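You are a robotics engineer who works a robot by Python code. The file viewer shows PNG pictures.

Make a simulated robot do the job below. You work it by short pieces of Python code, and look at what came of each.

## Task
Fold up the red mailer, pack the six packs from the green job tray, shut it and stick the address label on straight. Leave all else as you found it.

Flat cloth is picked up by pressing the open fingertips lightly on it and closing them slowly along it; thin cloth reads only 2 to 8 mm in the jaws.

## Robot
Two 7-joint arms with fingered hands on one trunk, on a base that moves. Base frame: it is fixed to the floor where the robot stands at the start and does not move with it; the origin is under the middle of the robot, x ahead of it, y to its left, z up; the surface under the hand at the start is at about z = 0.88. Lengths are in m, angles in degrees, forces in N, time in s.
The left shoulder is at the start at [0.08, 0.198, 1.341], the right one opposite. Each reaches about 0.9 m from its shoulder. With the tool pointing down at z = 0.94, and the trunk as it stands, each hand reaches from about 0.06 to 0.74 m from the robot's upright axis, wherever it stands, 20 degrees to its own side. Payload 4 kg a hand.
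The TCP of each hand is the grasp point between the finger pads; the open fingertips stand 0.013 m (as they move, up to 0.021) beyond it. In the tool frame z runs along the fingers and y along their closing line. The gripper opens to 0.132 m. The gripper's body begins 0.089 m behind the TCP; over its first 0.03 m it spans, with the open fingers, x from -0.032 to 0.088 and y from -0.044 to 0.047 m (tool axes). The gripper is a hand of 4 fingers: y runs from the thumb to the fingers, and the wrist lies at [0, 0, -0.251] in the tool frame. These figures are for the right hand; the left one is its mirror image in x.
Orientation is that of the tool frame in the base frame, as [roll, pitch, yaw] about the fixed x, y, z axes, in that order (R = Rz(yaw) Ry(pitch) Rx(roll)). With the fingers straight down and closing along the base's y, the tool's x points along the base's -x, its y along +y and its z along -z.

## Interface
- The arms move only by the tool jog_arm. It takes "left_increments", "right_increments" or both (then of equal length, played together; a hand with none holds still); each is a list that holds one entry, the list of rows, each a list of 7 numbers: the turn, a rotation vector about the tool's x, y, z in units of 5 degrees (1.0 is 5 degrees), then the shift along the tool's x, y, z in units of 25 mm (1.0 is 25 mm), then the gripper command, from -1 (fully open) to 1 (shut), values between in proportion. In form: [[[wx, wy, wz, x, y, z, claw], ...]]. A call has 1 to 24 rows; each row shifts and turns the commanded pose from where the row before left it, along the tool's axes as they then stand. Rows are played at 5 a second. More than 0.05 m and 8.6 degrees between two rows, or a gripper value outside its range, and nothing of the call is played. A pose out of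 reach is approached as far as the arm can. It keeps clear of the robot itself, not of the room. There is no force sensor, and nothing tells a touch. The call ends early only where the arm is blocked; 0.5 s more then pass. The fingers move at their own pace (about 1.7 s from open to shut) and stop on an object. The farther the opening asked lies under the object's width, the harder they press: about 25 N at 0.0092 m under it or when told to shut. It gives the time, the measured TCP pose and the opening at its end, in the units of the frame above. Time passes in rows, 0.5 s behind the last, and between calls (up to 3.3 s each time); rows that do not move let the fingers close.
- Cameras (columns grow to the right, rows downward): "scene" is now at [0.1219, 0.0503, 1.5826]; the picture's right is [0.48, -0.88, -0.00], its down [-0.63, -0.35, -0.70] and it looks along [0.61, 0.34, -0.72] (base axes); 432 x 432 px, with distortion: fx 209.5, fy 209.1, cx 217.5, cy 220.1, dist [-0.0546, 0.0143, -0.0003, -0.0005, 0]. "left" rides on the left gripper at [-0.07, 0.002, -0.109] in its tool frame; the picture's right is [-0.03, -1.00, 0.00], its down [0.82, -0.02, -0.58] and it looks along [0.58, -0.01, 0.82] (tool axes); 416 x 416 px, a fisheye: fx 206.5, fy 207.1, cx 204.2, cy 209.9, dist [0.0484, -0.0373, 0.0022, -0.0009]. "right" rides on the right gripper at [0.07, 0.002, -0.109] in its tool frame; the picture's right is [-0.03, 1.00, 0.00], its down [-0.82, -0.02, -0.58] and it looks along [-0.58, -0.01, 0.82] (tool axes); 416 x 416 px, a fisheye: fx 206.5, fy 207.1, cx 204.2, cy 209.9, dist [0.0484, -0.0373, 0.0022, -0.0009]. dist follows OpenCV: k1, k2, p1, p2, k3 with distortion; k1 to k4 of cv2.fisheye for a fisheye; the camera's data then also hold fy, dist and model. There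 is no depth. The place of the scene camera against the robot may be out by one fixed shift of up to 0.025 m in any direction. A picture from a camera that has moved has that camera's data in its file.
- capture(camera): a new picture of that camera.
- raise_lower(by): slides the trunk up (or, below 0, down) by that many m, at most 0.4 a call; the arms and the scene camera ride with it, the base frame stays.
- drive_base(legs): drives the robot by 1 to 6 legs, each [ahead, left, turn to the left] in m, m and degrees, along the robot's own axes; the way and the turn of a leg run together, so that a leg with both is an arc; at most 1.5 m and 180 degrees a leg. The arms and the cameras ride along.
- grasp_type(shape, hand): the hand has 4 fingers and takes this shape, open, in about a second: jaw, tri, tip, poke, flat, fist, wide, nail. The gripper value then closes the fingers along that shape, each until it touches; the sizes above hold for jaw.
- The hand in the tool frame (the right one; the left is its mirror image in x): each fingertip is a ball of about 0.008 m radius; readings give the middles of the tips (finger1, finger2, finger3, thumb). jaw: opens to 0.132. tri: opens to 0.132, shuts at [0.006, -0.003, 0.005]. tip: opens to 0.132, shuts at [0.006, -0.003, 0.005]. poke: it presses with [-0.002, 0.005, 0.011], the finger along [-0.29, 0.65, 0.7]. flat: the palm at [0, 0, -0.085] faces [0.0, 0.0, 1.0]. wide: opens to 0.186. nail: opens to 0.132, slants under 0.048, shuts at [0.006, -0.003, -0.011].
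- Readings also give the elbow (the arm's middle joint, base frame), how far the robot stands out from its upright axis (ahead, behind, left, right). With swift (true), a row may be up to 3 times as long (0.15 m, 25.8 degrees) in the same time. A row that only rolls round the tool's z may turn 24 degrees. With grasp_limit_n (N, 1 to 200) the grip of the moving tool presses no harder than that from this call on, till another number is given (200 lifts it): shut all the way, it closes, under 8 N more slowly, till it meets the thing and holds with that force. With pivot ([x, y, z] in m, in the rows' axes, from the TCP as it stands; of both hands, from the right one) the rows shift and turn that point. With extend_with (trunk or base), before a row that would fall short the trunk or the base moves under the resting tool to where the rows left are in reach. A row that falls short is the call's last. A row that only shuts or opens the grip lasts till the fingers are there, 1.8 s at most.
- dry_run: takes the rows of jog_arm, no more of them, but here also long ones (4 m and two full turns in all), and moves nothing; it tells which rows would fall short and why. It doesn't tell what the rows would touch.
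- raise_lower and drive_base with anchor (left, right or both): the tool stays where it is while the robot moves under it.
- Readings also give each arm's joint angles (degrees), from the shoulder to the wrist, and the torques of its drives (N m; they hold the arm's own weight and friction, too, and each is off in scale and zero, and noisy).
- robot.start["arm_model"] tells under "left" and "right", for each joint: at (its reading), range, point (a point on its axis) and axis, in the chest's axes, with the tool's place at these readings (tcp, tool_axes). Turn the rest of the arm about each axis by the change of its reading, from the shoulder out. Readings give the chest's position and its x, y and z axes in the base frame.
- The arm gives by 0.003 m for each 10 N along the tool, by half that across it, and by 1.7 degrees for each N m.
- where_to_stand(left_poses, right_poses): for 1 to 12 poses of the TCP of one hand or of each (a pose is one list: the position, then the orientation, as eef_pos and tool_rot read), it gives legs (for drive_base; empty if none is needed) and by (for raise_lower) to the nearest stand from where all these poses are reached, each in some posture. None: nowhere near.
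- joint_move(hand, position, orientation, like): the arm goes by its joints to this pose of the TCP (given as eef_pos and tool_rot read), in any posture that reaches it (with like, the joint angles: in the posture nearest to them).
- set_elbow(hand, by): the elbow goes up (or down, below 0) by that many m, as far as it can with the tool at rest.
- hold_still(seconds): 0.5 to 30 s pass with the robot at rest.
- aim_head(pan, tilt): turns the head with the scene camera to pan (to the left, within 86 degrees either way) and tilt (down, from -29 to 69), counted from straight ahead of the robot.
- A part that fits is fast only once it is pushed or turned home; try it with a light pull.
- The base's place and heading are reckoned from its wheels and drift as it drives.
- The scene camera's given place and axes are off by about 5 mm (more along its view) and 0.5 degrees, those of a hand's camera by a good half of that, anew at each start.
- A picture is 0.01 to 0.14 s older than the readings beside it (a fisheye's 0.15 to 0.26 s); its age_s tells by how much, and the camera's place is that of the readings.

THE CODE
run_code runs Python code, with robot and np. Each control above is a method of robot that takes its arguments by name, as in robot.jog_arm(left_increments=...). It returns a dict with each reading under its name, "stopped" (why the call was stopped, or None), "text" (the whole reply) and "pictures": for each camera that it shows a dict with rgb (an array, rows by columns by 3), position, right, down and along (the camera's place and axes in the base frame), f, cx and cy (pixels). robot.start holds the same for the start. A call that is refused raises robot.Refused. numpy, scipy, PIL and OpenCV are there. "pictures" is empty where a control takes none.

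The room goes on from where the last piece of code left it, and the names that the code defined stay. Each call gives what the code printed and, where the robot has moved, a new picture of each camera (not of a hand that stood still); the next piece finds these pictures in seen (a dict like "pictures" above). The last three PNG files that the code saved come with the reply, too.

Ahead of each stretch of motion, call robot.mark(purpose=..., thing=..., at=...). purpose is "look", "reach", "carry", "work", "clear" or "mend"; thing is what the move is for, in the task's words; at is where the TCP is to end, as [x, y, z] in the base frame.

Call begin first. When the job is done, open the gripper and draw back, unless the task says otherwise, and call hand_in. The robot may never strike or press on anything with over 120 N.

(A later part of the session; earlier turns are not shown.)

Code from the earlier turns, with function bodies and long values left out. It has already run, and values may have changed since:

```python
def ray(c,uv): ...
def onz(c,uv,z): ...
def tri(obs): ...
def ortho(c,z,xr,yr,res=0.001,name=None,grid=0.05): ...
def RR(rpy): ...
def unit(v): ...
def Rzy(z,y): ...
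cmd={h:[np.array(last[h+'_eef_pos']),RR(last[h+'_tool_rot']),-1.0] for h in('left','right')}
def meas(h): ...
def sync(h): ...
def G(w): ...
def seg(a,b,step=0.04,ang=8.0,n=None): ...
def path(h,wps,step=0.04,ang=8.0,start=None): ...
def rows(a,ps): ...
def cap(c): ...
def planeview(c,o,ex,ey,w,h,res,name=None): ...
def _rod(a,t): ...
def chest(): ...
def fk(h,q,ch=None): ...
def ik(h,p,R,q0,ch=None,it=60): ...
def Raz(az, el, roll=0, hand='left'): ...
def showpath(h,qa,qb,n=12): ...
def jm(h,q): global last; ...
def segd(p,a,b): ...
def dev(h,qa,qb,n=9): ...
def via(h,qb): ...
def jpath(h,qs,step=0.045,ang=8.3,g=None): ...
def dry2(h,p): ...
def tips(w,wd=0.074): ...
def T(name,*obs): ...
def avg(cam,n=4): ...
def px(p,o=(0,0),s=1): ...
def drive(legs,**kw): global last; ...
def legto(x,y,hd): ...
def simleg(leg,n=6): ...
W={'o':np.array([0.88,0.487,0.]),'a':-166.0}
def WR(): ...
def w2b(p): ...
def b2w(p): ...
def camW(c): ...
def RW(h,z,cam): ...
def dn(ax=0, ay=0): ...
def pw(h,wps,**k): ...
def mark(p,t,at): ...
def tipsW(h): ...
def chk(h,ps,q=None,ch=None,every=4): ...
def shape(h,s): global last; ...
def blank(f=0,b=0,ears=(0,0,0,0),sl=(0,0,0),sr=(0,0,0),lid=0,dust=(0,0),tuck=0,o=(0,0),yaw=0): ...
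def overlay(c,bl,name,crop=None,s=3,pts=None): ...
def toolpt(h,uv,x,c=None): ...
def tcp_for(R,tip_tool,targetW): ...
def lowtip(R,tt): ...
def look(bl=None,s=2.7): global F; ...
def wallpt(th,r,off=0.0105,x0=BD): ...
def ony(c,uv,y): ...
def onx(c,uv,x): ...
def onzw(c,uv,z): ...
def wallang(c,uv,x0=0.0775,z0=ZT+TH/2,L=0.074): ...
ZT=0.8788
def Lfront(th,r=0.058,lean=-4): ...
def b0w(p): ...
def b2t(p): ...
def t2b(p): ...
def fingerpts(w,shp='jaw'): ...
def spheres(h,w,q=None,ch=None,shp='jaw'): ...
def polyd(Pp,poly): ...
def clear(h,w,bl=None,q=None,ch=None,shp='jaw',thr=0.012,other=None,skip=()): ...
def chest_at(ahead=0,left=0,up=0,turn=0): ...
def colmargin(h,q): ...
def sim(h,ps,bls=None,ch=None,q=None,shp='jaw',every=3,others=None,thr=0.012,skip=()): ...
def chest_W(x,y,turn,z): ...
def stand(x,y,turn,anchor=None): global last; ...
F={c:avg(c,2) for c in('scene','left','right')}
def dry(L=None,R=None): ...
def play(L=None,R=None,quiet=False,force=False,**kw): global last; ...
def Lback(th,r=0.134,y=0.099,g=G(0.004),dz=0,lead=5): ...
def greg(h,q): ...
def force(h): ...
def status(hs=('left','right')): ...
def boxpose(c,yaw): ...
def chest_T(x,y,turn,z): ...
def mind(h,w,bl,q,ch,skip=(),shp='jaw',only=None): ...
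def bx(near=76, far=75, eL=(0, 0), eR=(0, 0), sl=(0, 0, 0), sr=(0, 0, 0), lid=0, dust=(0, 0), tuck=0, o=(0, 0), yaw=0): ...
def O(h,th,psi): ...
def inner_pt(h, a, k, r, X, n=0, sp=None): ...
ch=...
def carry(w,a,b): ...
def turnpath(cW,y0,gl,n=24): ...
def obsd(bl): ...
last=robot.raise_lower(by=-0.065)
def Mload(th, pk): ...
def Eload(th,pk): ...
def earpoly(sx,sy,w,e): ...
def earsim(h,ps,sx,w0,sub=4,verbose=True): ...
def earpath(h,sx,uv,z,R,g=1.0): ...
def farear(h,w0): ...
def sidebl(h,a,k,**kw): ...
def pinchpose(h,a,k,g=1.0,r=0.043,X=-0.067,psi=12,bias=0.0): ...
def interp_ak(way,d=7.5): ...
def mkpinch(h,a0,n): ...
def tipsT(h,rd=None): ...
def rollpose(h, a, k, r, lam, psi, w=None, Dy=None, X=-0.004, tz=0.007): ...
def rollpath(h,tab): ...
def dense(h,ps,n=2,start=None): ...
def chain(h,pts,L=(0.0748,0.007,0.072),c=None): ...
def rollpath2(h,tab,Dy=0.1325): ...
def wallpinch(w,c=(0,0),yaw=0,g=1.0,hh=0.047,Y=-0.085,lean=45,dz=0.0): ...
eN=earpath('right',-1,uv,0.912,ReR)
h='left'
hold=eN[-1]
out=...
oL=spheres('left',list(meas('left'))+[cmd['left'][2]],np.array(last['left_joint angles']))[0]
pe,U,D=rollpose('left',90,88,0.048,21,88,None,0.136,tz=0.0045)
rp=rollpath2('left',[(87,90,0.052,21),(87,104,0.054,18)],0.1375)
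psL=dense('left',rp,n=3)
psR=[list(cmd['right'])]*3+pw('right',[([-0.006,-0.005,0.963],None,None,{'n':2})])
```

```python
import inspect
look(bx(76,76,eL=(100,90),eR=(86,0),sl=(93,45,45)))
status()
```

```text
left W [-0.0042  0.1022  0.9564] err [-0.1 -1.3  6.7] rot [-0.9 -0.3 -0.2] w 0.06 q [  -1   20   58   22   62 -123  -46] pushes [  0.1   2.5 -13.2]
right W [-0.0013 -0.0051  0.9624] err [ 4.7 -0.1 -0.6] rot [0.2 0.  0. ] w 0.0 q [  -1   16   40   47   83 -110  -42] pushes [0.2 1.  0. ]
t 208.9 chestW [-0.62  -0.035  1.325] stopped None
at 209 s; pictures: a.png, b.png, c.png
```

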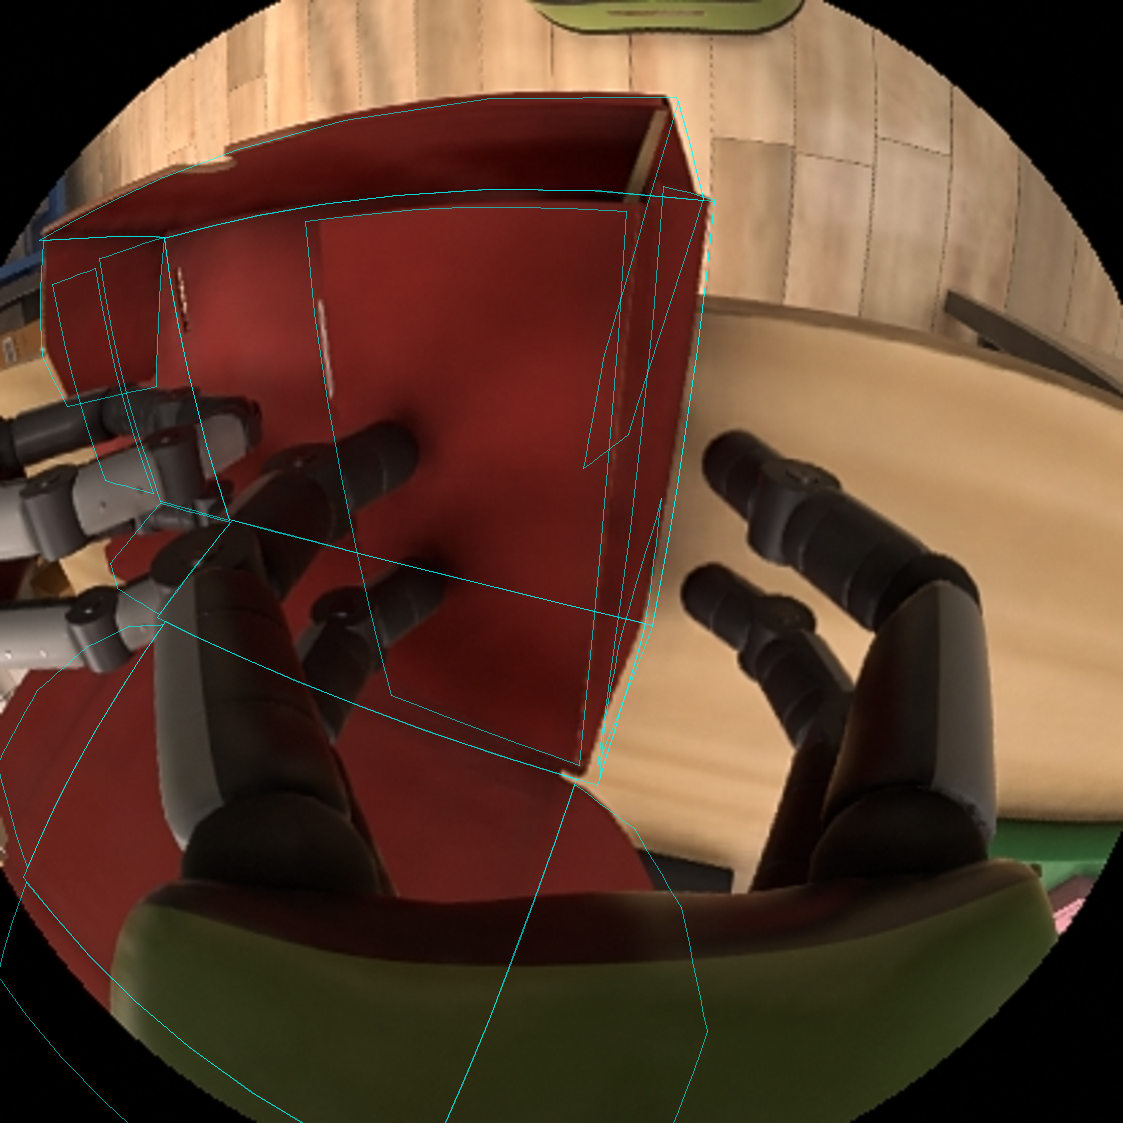

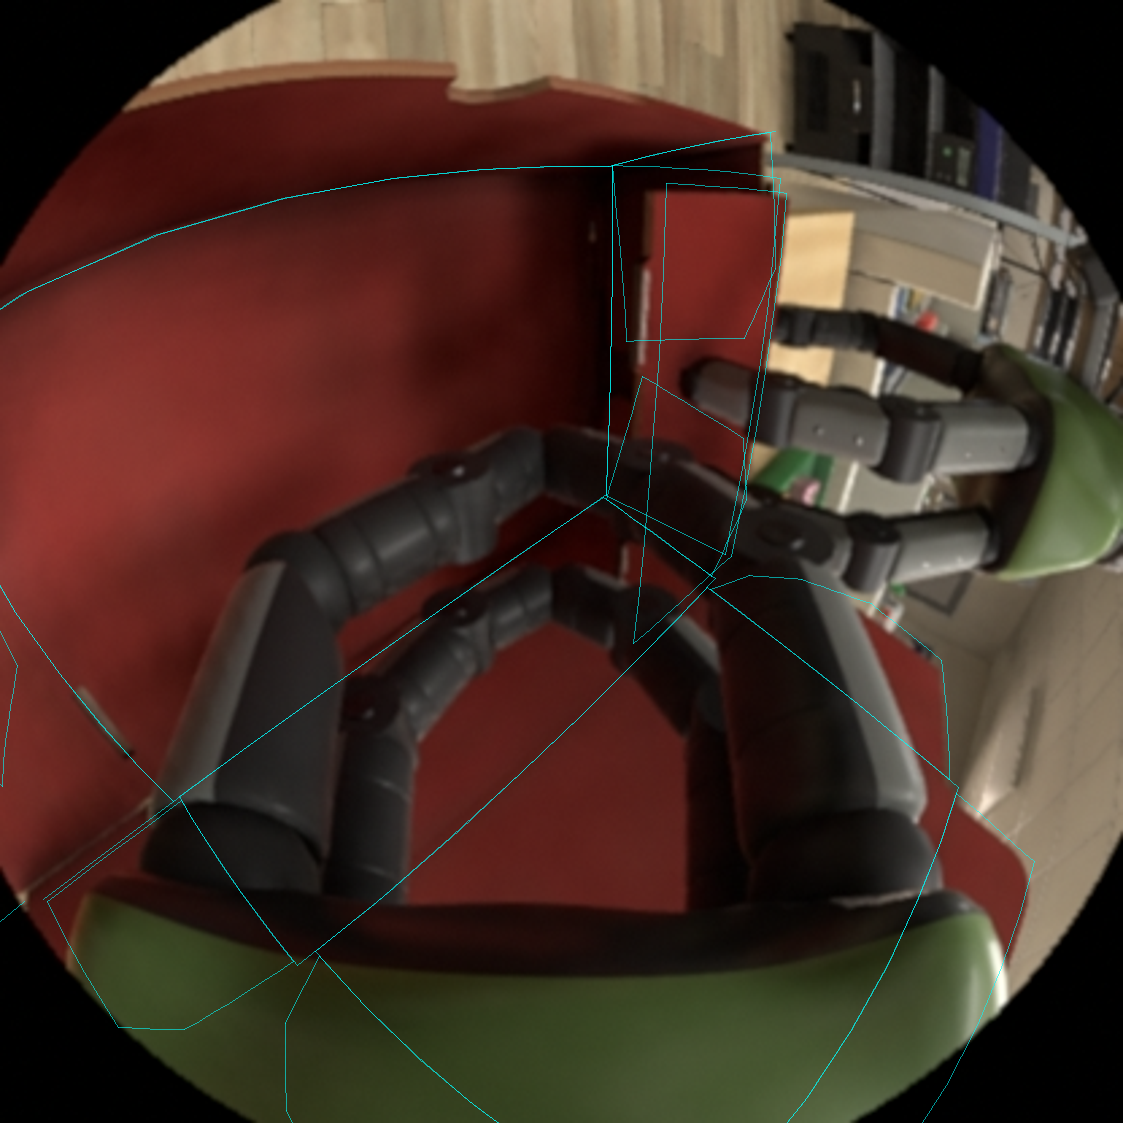

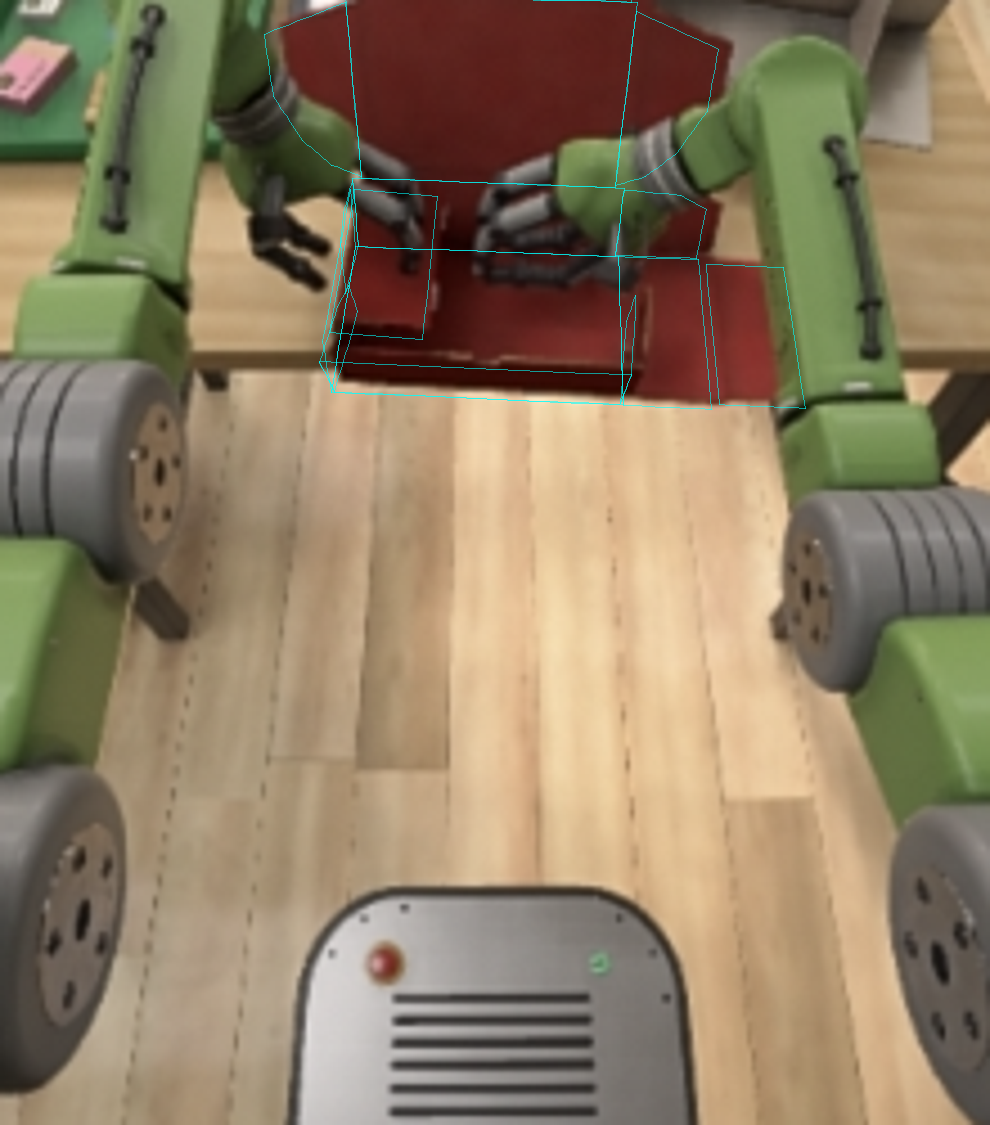

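```python
R0=O('right',42,85)
pr=pw('right',[([-0.06,-0.02,0.978],R0,1.0,{'n':2}),([-0.125,-0.04,0.975],R0,None,{'n':2}),([-0.137,-0.04,0.955],R0,None,{'n':1}),([-0.133,-0.04,0.94],R0,None,{'n':1}),([-0.111,-0.04,0.94],R0,None,{'n':4})])
ps=rollpath2('left',[(87,108,0.054,18),(88,115,0.054,16)],Dy=0.135)
pl=[list(cmd['left'])]*6+dense('left',ps,2)
pl+= [pl[-1]]*6
mark('work','left inner wall of the mailer',b2w(pl[-1][0]))
play(L=pl,R=pr)
print(np.round(tipsW('left'),4))
look(bx(88,76,eL=(100,90),eR=(86,0),sl=(93,45,45)))
```

```text
87 108 U [0.067 0.953] D [0.135 0.931] w 0.056
88 115 U [0.066 0.945] D [0.135 0.925] w 0.055
left W [-0.0034  0.0994  0.9575] err [ 0.8 -2.6 18. ] rot [-2.3 -0.2 -0.2] w 0.0563 q [  -1   22   57   22   61 -122  -46] pushes [  1.7   4.8 -28. ]
right W [-0.1106 -0.0427  0.9386] err [ 0.4 -2.7 -1.4] rot [ 0.2 -0.1  0.1] w 0.0 q [   3  -13   53   66   88 -118  -38] pushes [ 6.1 -0.1 -1.6]
t 212.6 chestW [-0.626 -0.037  1.325] stopped None
[[-0.0214  0.0617  0.9639]
 [ 0.0147  0.064   0.9648]
 [ 0.0151  0.1317  0.9421]
 [-0.0211  0.1317  0.9404]]
at 213 s; pictures: scene, right, left, a.png, b.png, c.png
```

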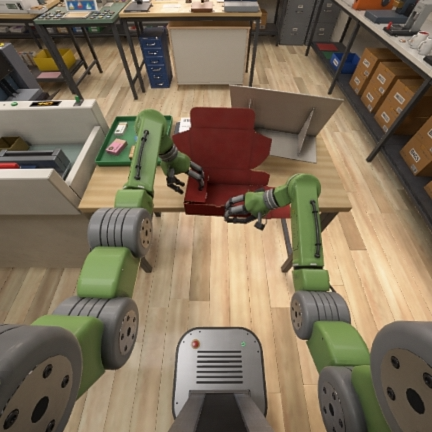

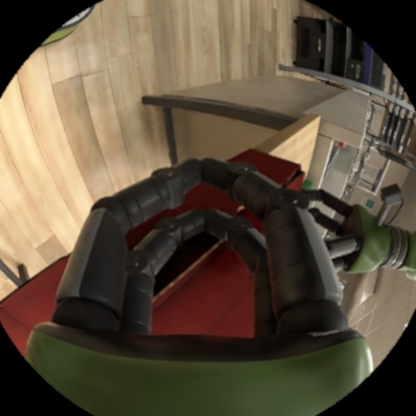

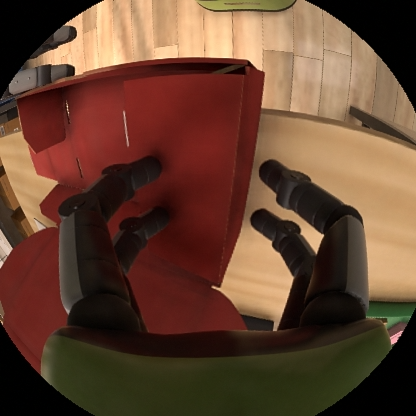

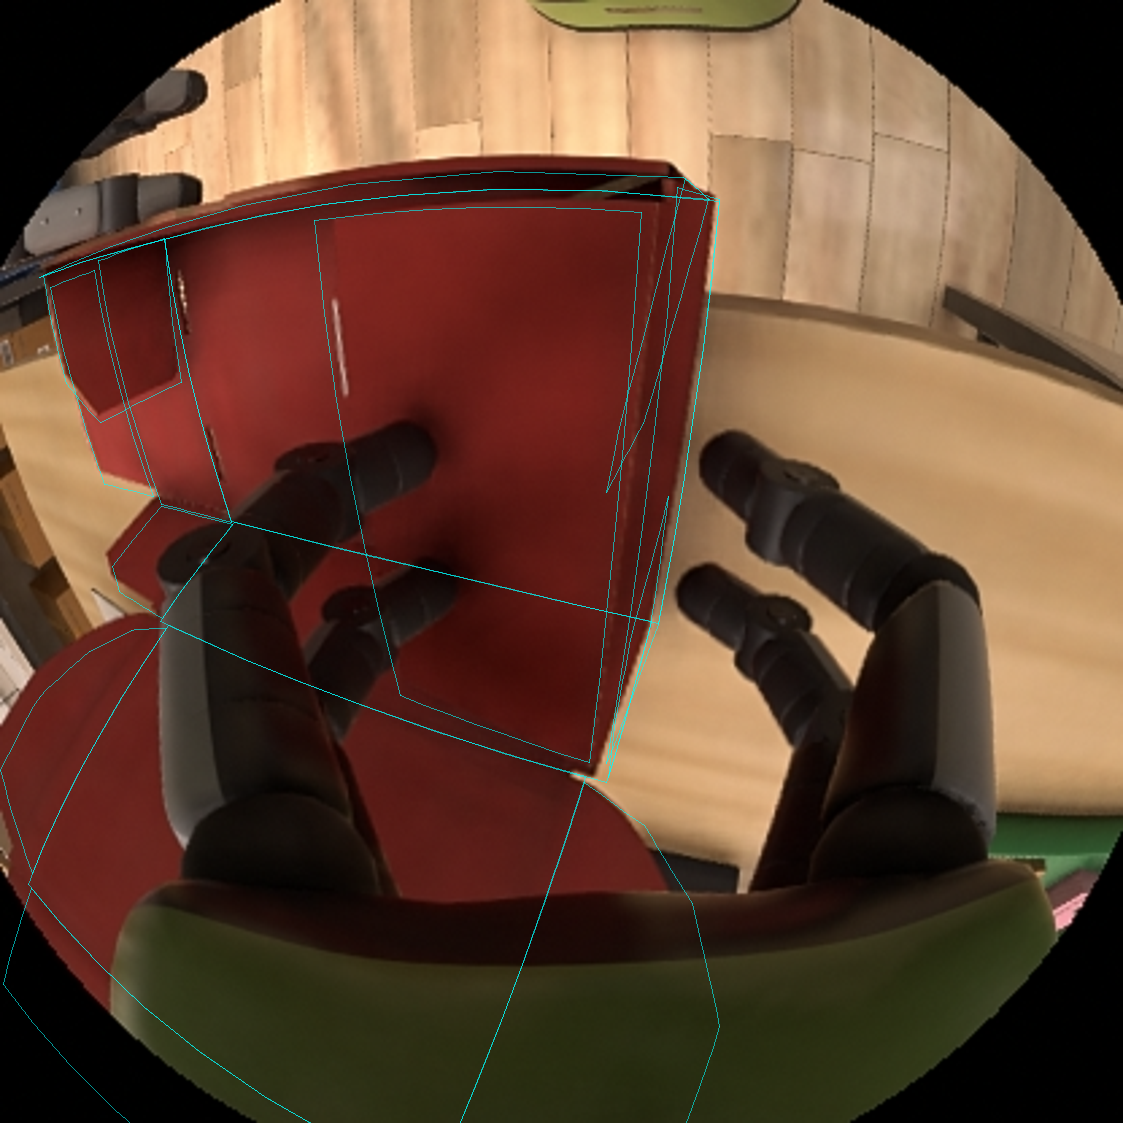

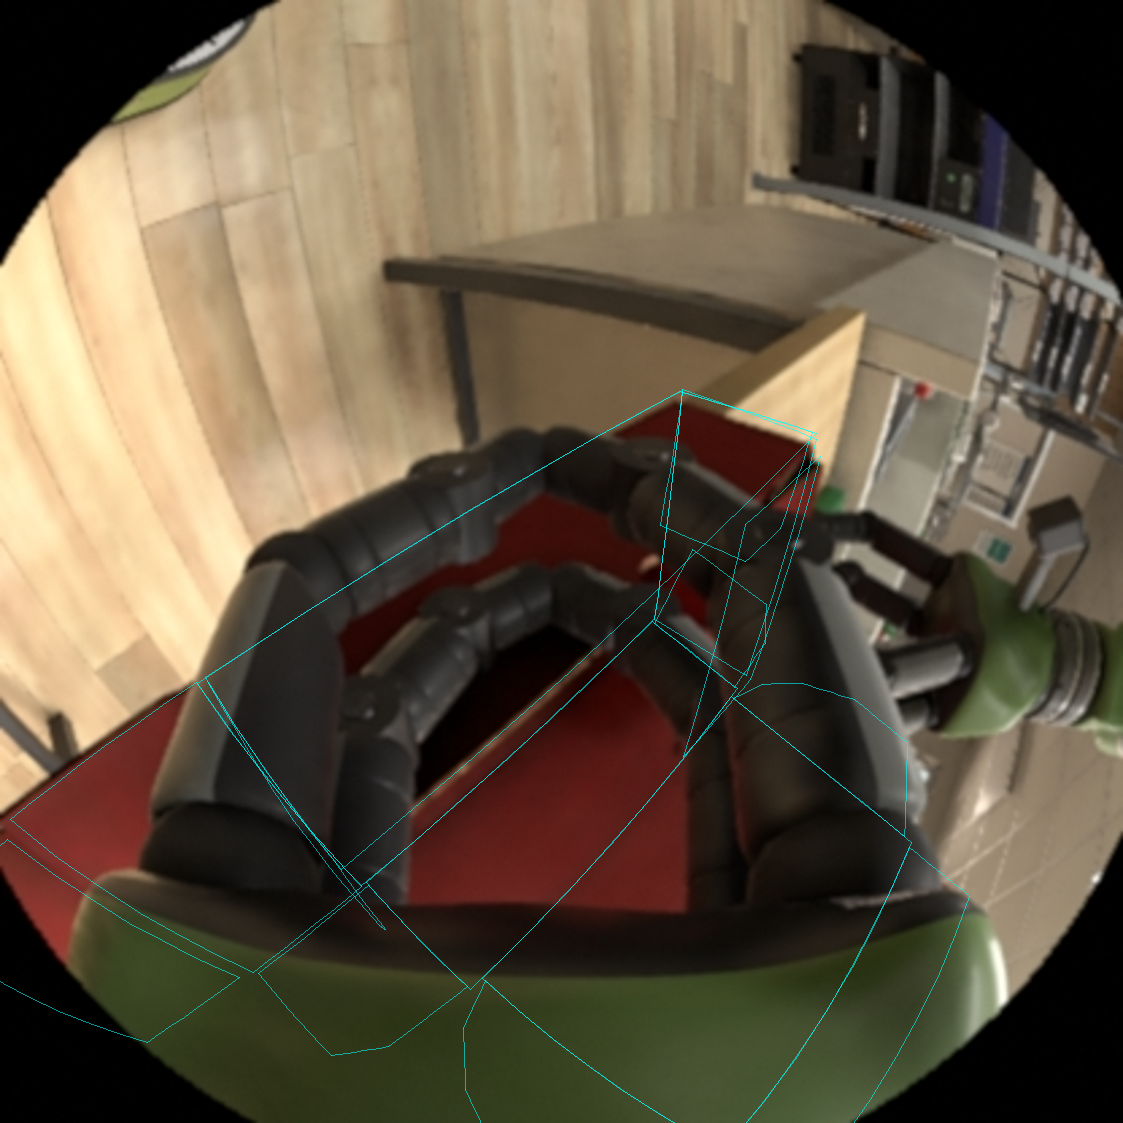

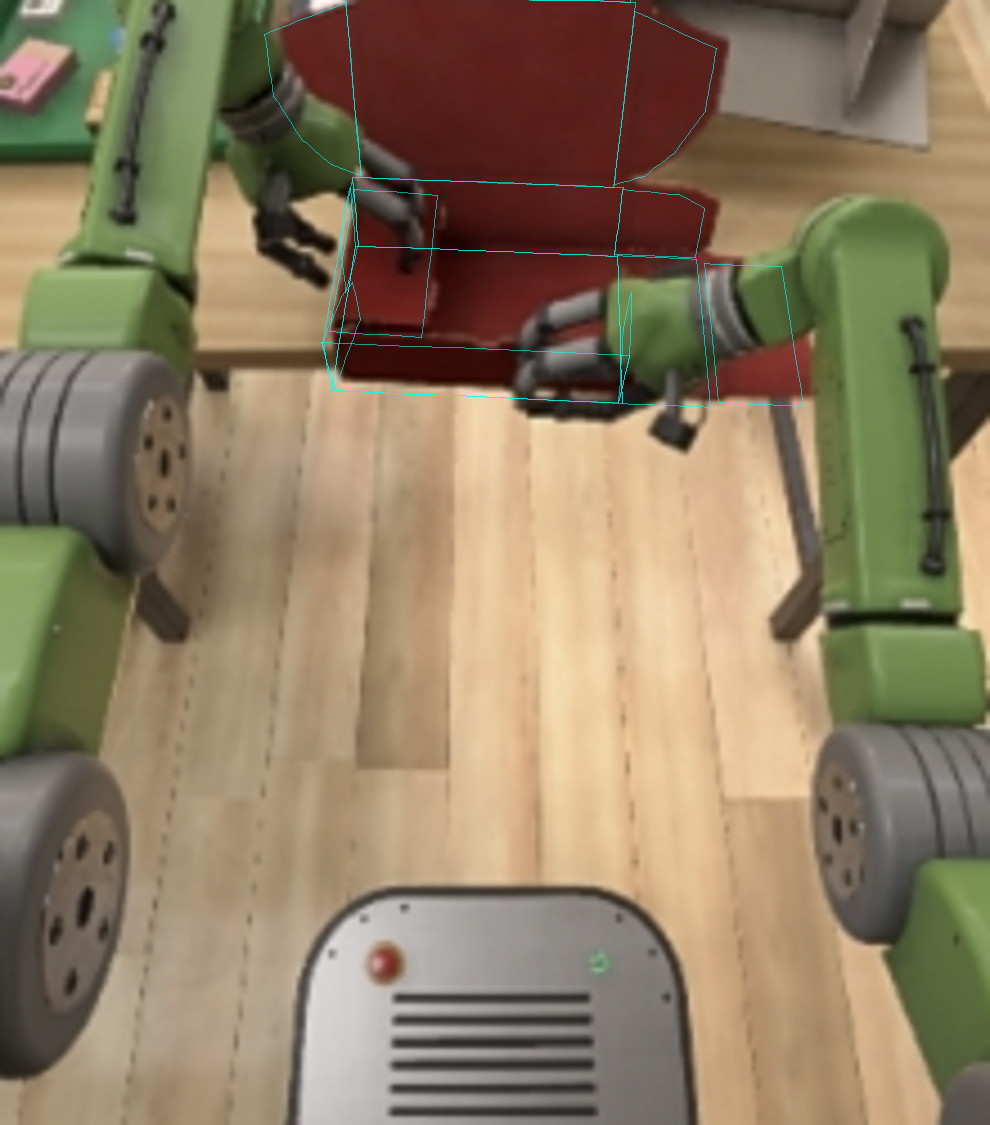

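```python
R0=O('right',42,85)
pr=pw('right',[([-0.133,-0.045,0.945],R0,1.0,{'n':2}),([-0.128,-0.08,0.985],R0,None,{'n':2}),([-0.08,-0.16,0.992],O('right',43,81),None,{'n':3}),([-0.04,-0.2,0.982],O('right',44,78),None,{'n':2})])
mark('reach','far right ear of the mailer',[-0.04,-0.2,0.982])
play(R=pr); status(('left',))
print(np.round(tipsW('left'),4))
look(bx(76,76,eL=(100,90),eR=(86,0),sl=(93,45,45)))
```

```text
right W [-0.0355 -0.1999  0.9794] err [ 4.5  0.1 -2.6] rot [-0.  -0.1  0.1] w 0.0 q [  21    3   52   52   96 -130  -42] pushes [ 0.7  0.1 -0. ]
t 215.6 chestW [-0.623 -0.037  1.326] stopped None
left W [-0.0035  0.1     0.9582] err [ 0.7 -2.  18.7] rot [-2.3  0.1 -0.1] w 0.0557 q [  -1   22   57   22   61 -123  -46] pushes [  4.7   6.5 -29. ]
t 215.6 chestW [-0.623 -0.037  1.326] stopped None
[[-0.0214  0.0627  0.9642]
 [ 0.0151  0.0654  0.9657]
 [ 0.0149  0.1324  0.9427]
 [-0.0213  0.1323  0.9412]]
at 216 s; pictures: scene, right, a.png, b.png, c.png
```

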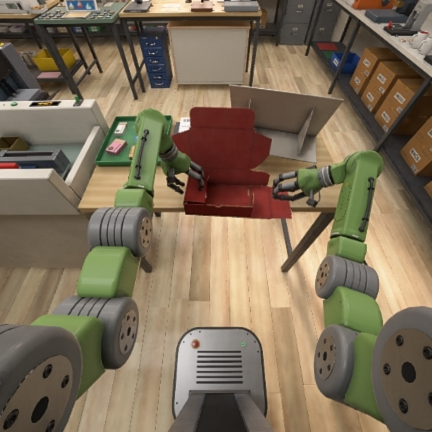

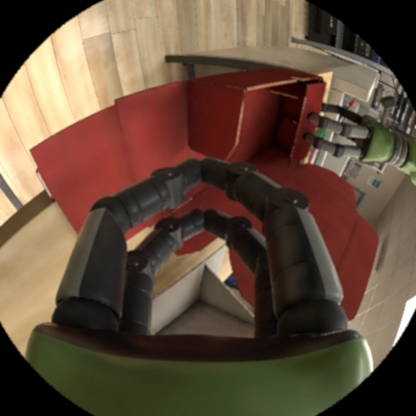

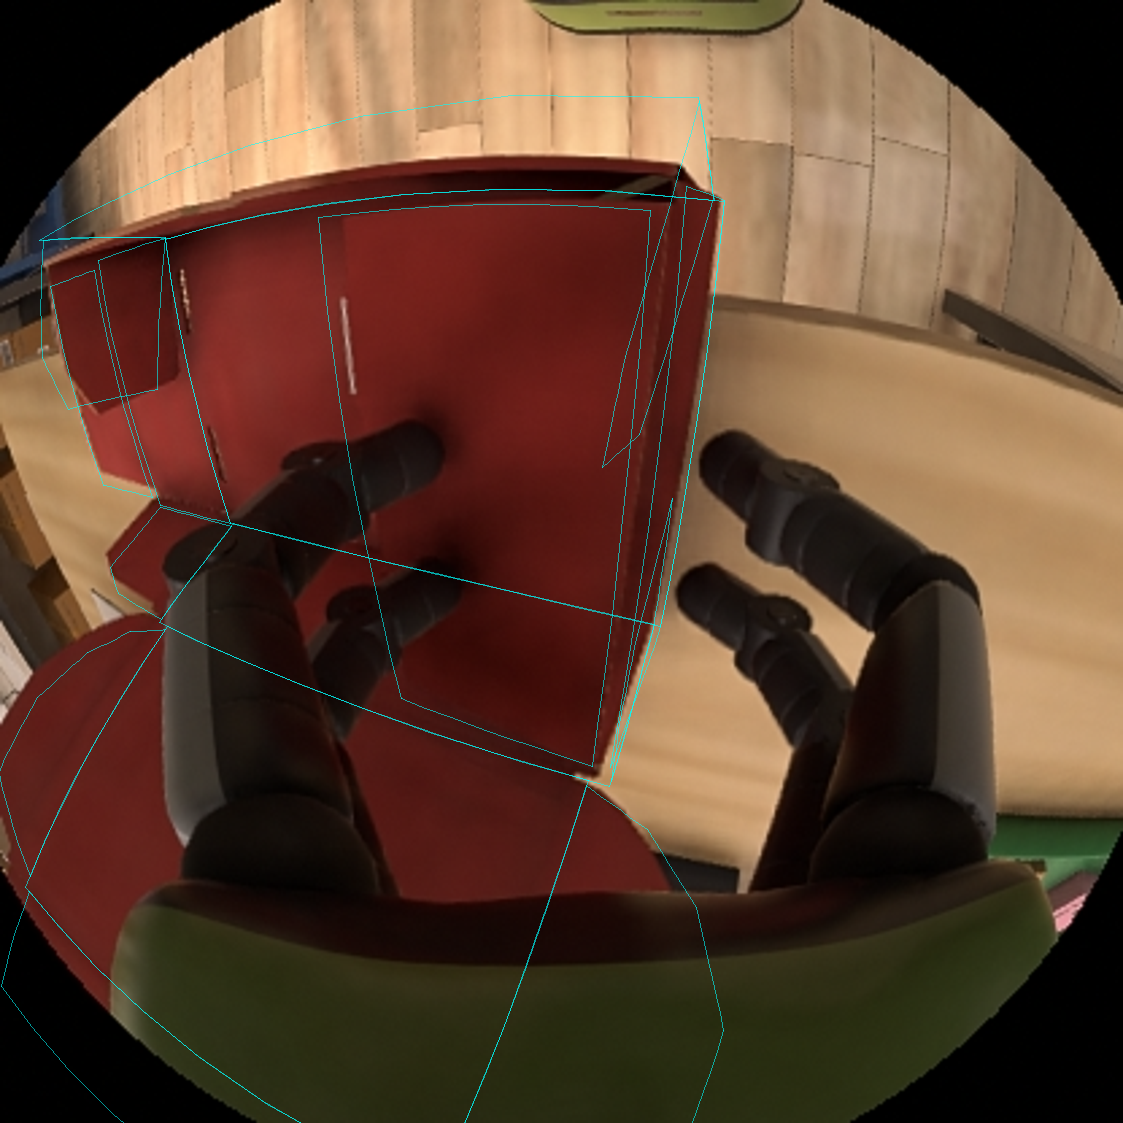

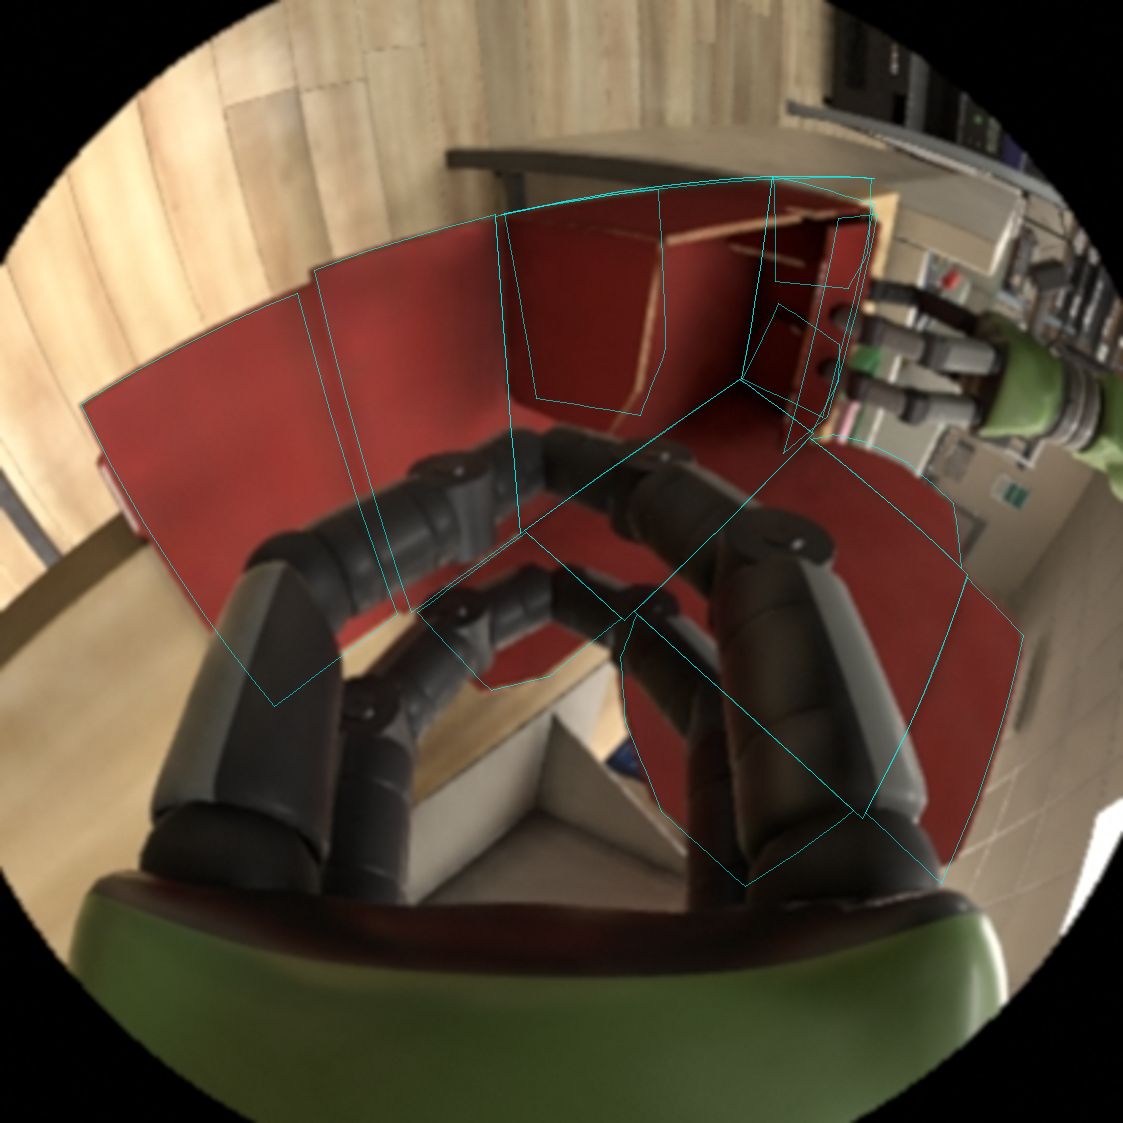

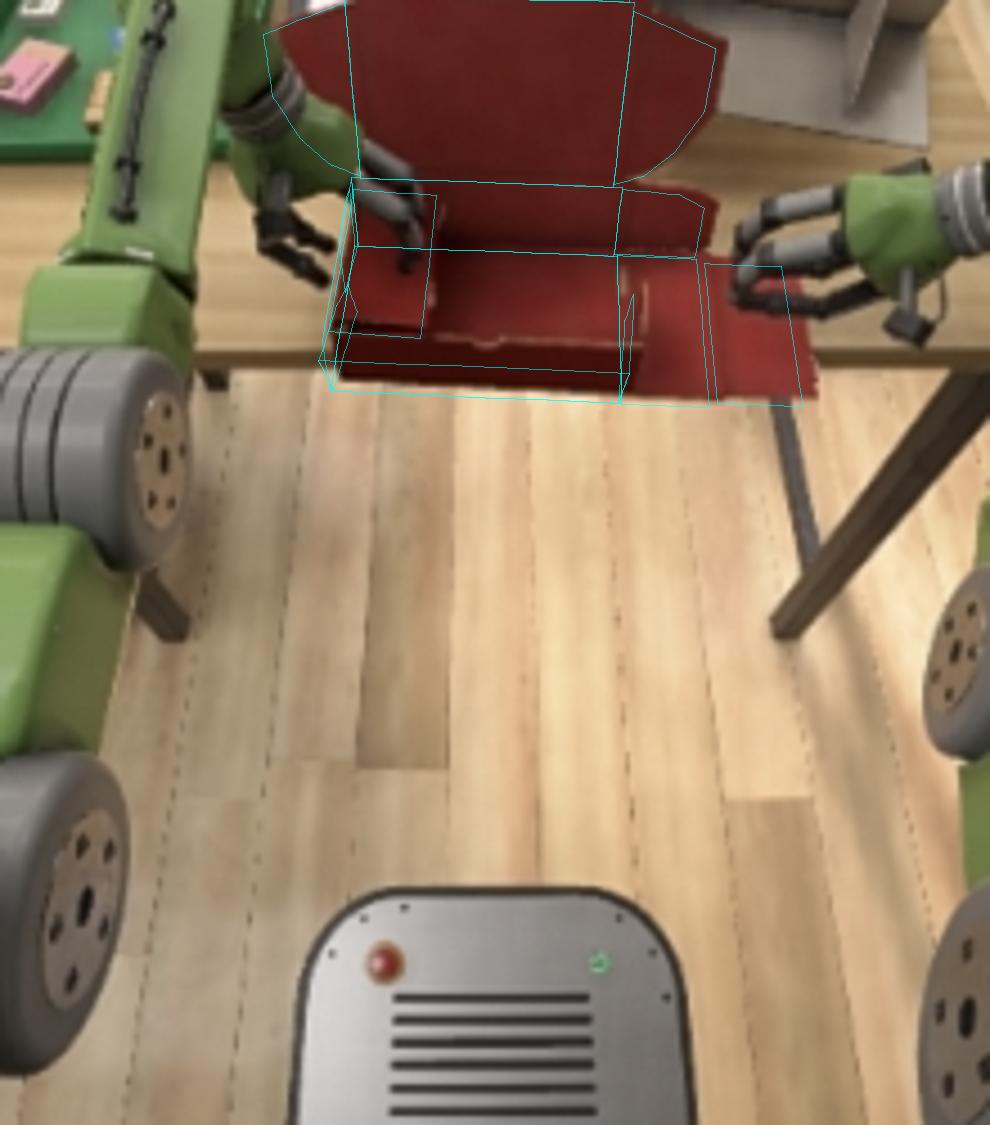

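```python
c=avg('right',8); c2=dict(c); c2['rgb']=(255*np.clip(c['rgb']/140.,0,1)**0.6).astype(np.uint8)
overlay(c2,None,'a.png',(240,55,340,185),8)
b=bx(87,76,eL=(160,130),eR=(86,0),sl=(93,45,45))
overlay(c2,{k:v for k,v in b.items() if 'ear' in k or 'inner' in k},'b.png',(240,55,340,185),8)
```

```text
at 216 s; pictures: a.png, b.png
```

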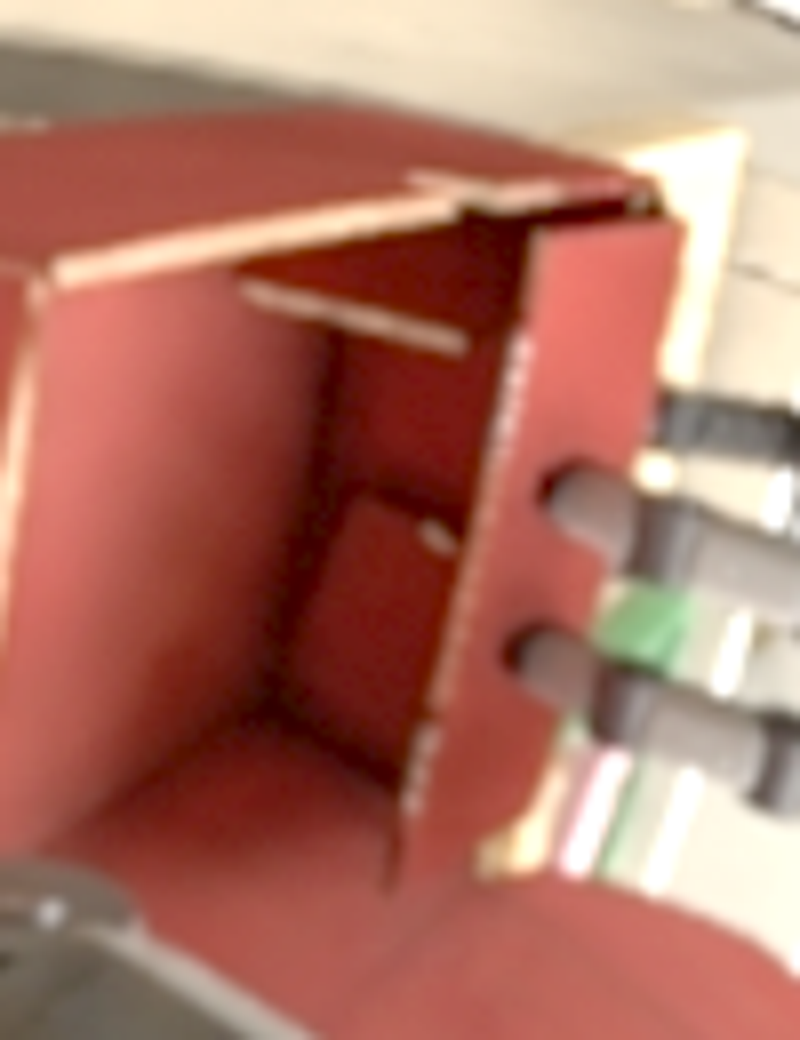

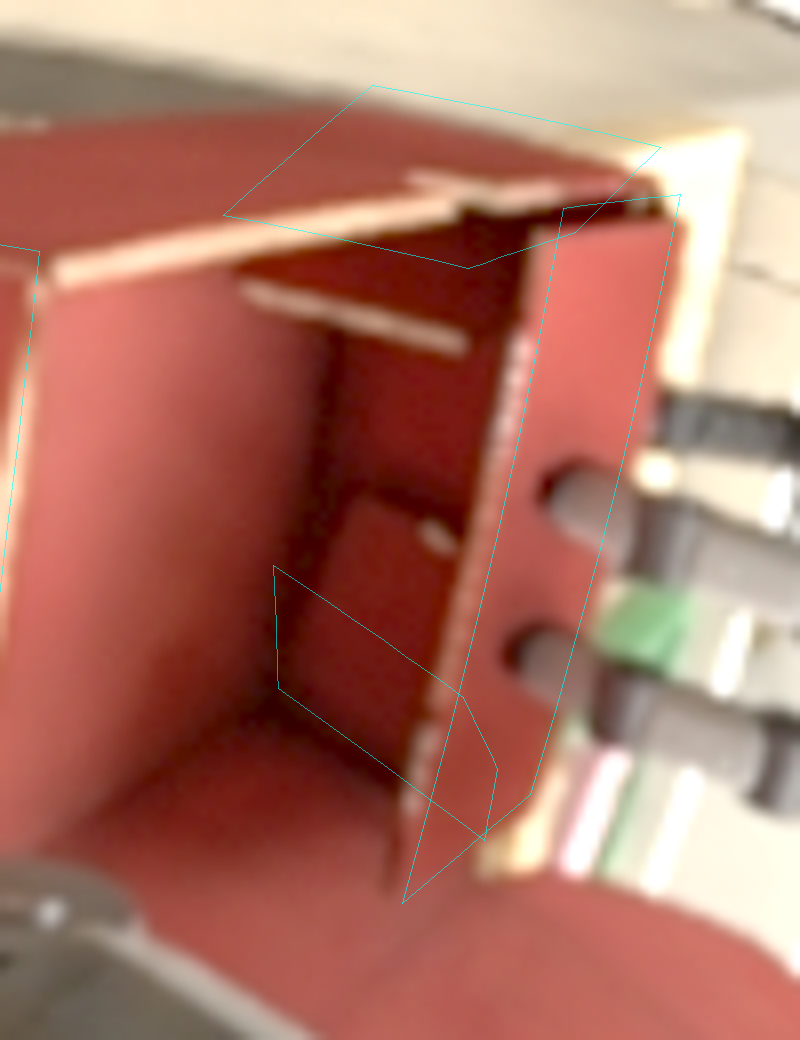

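```python
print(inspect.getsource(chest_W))
old=list(cmd['right']); cmd['right']=[w2b([0.043,-0.2,0.98]),old[1],1.0]
ap,eF=farear('right',76)
ch=chest_W(-0.54,-0.035,0)
b=bx(87,76,eL=(150,92),eR=(86,0),sl=(93,45,45))
sim('right',ap+eF,b,ch,every=2,skip=('backearL',))
earsim('right',[ap[-1]]+eF,1,74)
cmd['right']=old
```

```text
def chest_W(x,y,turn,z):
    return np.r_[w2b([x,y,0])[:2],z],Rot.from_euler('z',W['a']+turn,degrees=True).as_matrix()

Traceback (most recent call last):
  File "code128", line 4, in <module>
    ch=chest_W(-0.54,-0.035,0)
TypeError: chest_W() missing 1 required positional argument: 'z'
at 216 s; pictures: none, as the robot has not moved
```

```python
ch=chest_W(-0.54,-0.035,0,1.325)
b=bx(87,76,eL=(150,92),eR=(86,0),sl=(93,45,45))
sim('right',ap+eF,b,ch,every=2,skip=('backearL',))
earsim('right',[ap[-1]]+eF,1,74)
cmd['right']=old
print(b2w(cmd['right'][0]))
```

```text
r 0 [ 0.059 -0.208  0.972] [  18    9   47   50   92 -125  -47]   
r 2 [ 0.102 -0.217  0.952] [  18   18   37   46   86 -114  -57]   
r 4 [ 0.148 -0.198  0.92 ] [ 14  28  25  40  79 -99 -68]   
r 5 [ 0.148 -0.176  0.912] [ 12  27  25  41  77 -96 -68]   tip-table 11
r 6 [ 0.148 -0.176  0.912] [ 12  27  25  41  77 -96 -68]   tip-table 11
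r 7 [ 0.124 -0.176  0.912] [  13   19   30   46   78 -100  -64]   tip-table 11
r 8 [ 0.098 -0.177  0.912] [  13   14   33   50   81 -105  -61]   tip-outerL 10 | tip-table 12
r 9 [ 0.074 -0.172  0.912] [  14   13   35   48   85 -112  -57]   tip-outerL 11
r 10 [ 0.056 -0.157  0.912] [  13   13   37   47   88 -118  -54]   
r 12 [ 0.038 -0.115  0.912] [   8    9   40   49   88 -118  -50]   
r 14 [ 0.045 -0.078  0.912] [   4   10   38   49   85 -113  -50]   
r 15 [ 0.057 -0.069  0.912] [   2   14   36   47   84 -111  -51]   tip-back 4
1 [ 0.148 -0.176  0.912] wall 74 ear 0 mid gap 8.5 wallgap 44.1 z 0.955
2 [ 0.124 -0.176  0.912] wall 84 ear 4 mid gap -0.1 wallgap 38.8 z 0.955
3 [ 0.098 -0.177  0.912] wall 97 ear 14 mid gap -0.2 wallgap 34.9 z 0.945
4 [ 0.074 -0.172  0.912] wall 92 ear 41 dist gap -0.1 wallgap 36.4 z 0.936
5 [ 0.056 -0.157  0.912] wall 77 ear 72 tip gap -0.1 wallgap 24.4 z 0.913
6 [ 0.043 -0.137  0.912] wall 74 ear 92 tip gap -0.1 wallgap 20.8 z 0.914
7 [ 0.038 -0.115  0.912] wall 67 ear 123 tip gap -0.1 wallgap 23.4 z 0.916
8 [ 0.037 -0.095  0.912] wall 67 ear 142 tip gap -0.1 wallgap 23.5 z 0.916
9 [ 0.045 -0.078  0.912] wall 68 ear 159 tip gap -0.1 wallgap 15.9 z 0.904
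10 [ 0.057 -0.069  0.912] wall 66 ear 173 tip gap -0.1 wallgap 6.2 z 0.904
[-0.04  -0.2    0.982]
at 216 s; pictures: none, as the robot has not moved
```

```python
RL=O('left',72,88)
pl=pw('left',[([-0.004,0.102,0.962],RL,None,{'n':2}),([-0.004,0.11,0.995],RL,None,{'n':3}),([-0.006,0.118,1.03],RL,None,{'n':3}),([-0.015,0.112,1.065],RL,None,{'n':2}),([-0.05,0.07,1.068],O('left',68,87),0.6,{'n':2}),([-0.085,0.04,1.04],O('left',64,86),1.0,{'n':2})])
mark('mend','left side wall of the mailer',[-0.085,0.04,1.04])
play(L=pl)
mark('reach','far right ear of the mailer',[0.043,-0.2,0.98])
stand(-0.54,-0.035,0)
look(bx(78,76,eL=(90,90),eR=(86,0),sl=(60,25,25)))
```

```text
left W [-0.0864  0.0387  1.0395] err [-1.4 -1.3 -0.5] rot [ 0.2 -0.   0.1] w 0.0096 q [  -5   -7   94   25   75 -132  -30] pushes [-0.9  0.7  0.7]
t 219.0 chestW [-0.618 -0.036  1.325] stopped None
[ 8.2e-02 -2.0e-03 -2.7e+00] head pan, tilt: [0.1, 58.0]
left W [6.0000e-04 1.3100e-02 1.0398e+00] err [0. 0. 0.] rot [0. 0. 0.] w 0.0 q [  -5   -7   94   25   75 -132  -30] pushes [-1.3  0.5  1.3]
right W [ 0.041  -0.2264  0.9796] err [0. 0. 0.] rot [0. 0. 0.] w 0.0 q [  21    2   54   52   96 -130  -42] pushes [-0.4  0.2 -0.2]
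t 220.9 chestW [-0.535 -0.037  1.324] stopped None
at 221 s; pictures: scene, right, left, a.png, b.png, c.png
```

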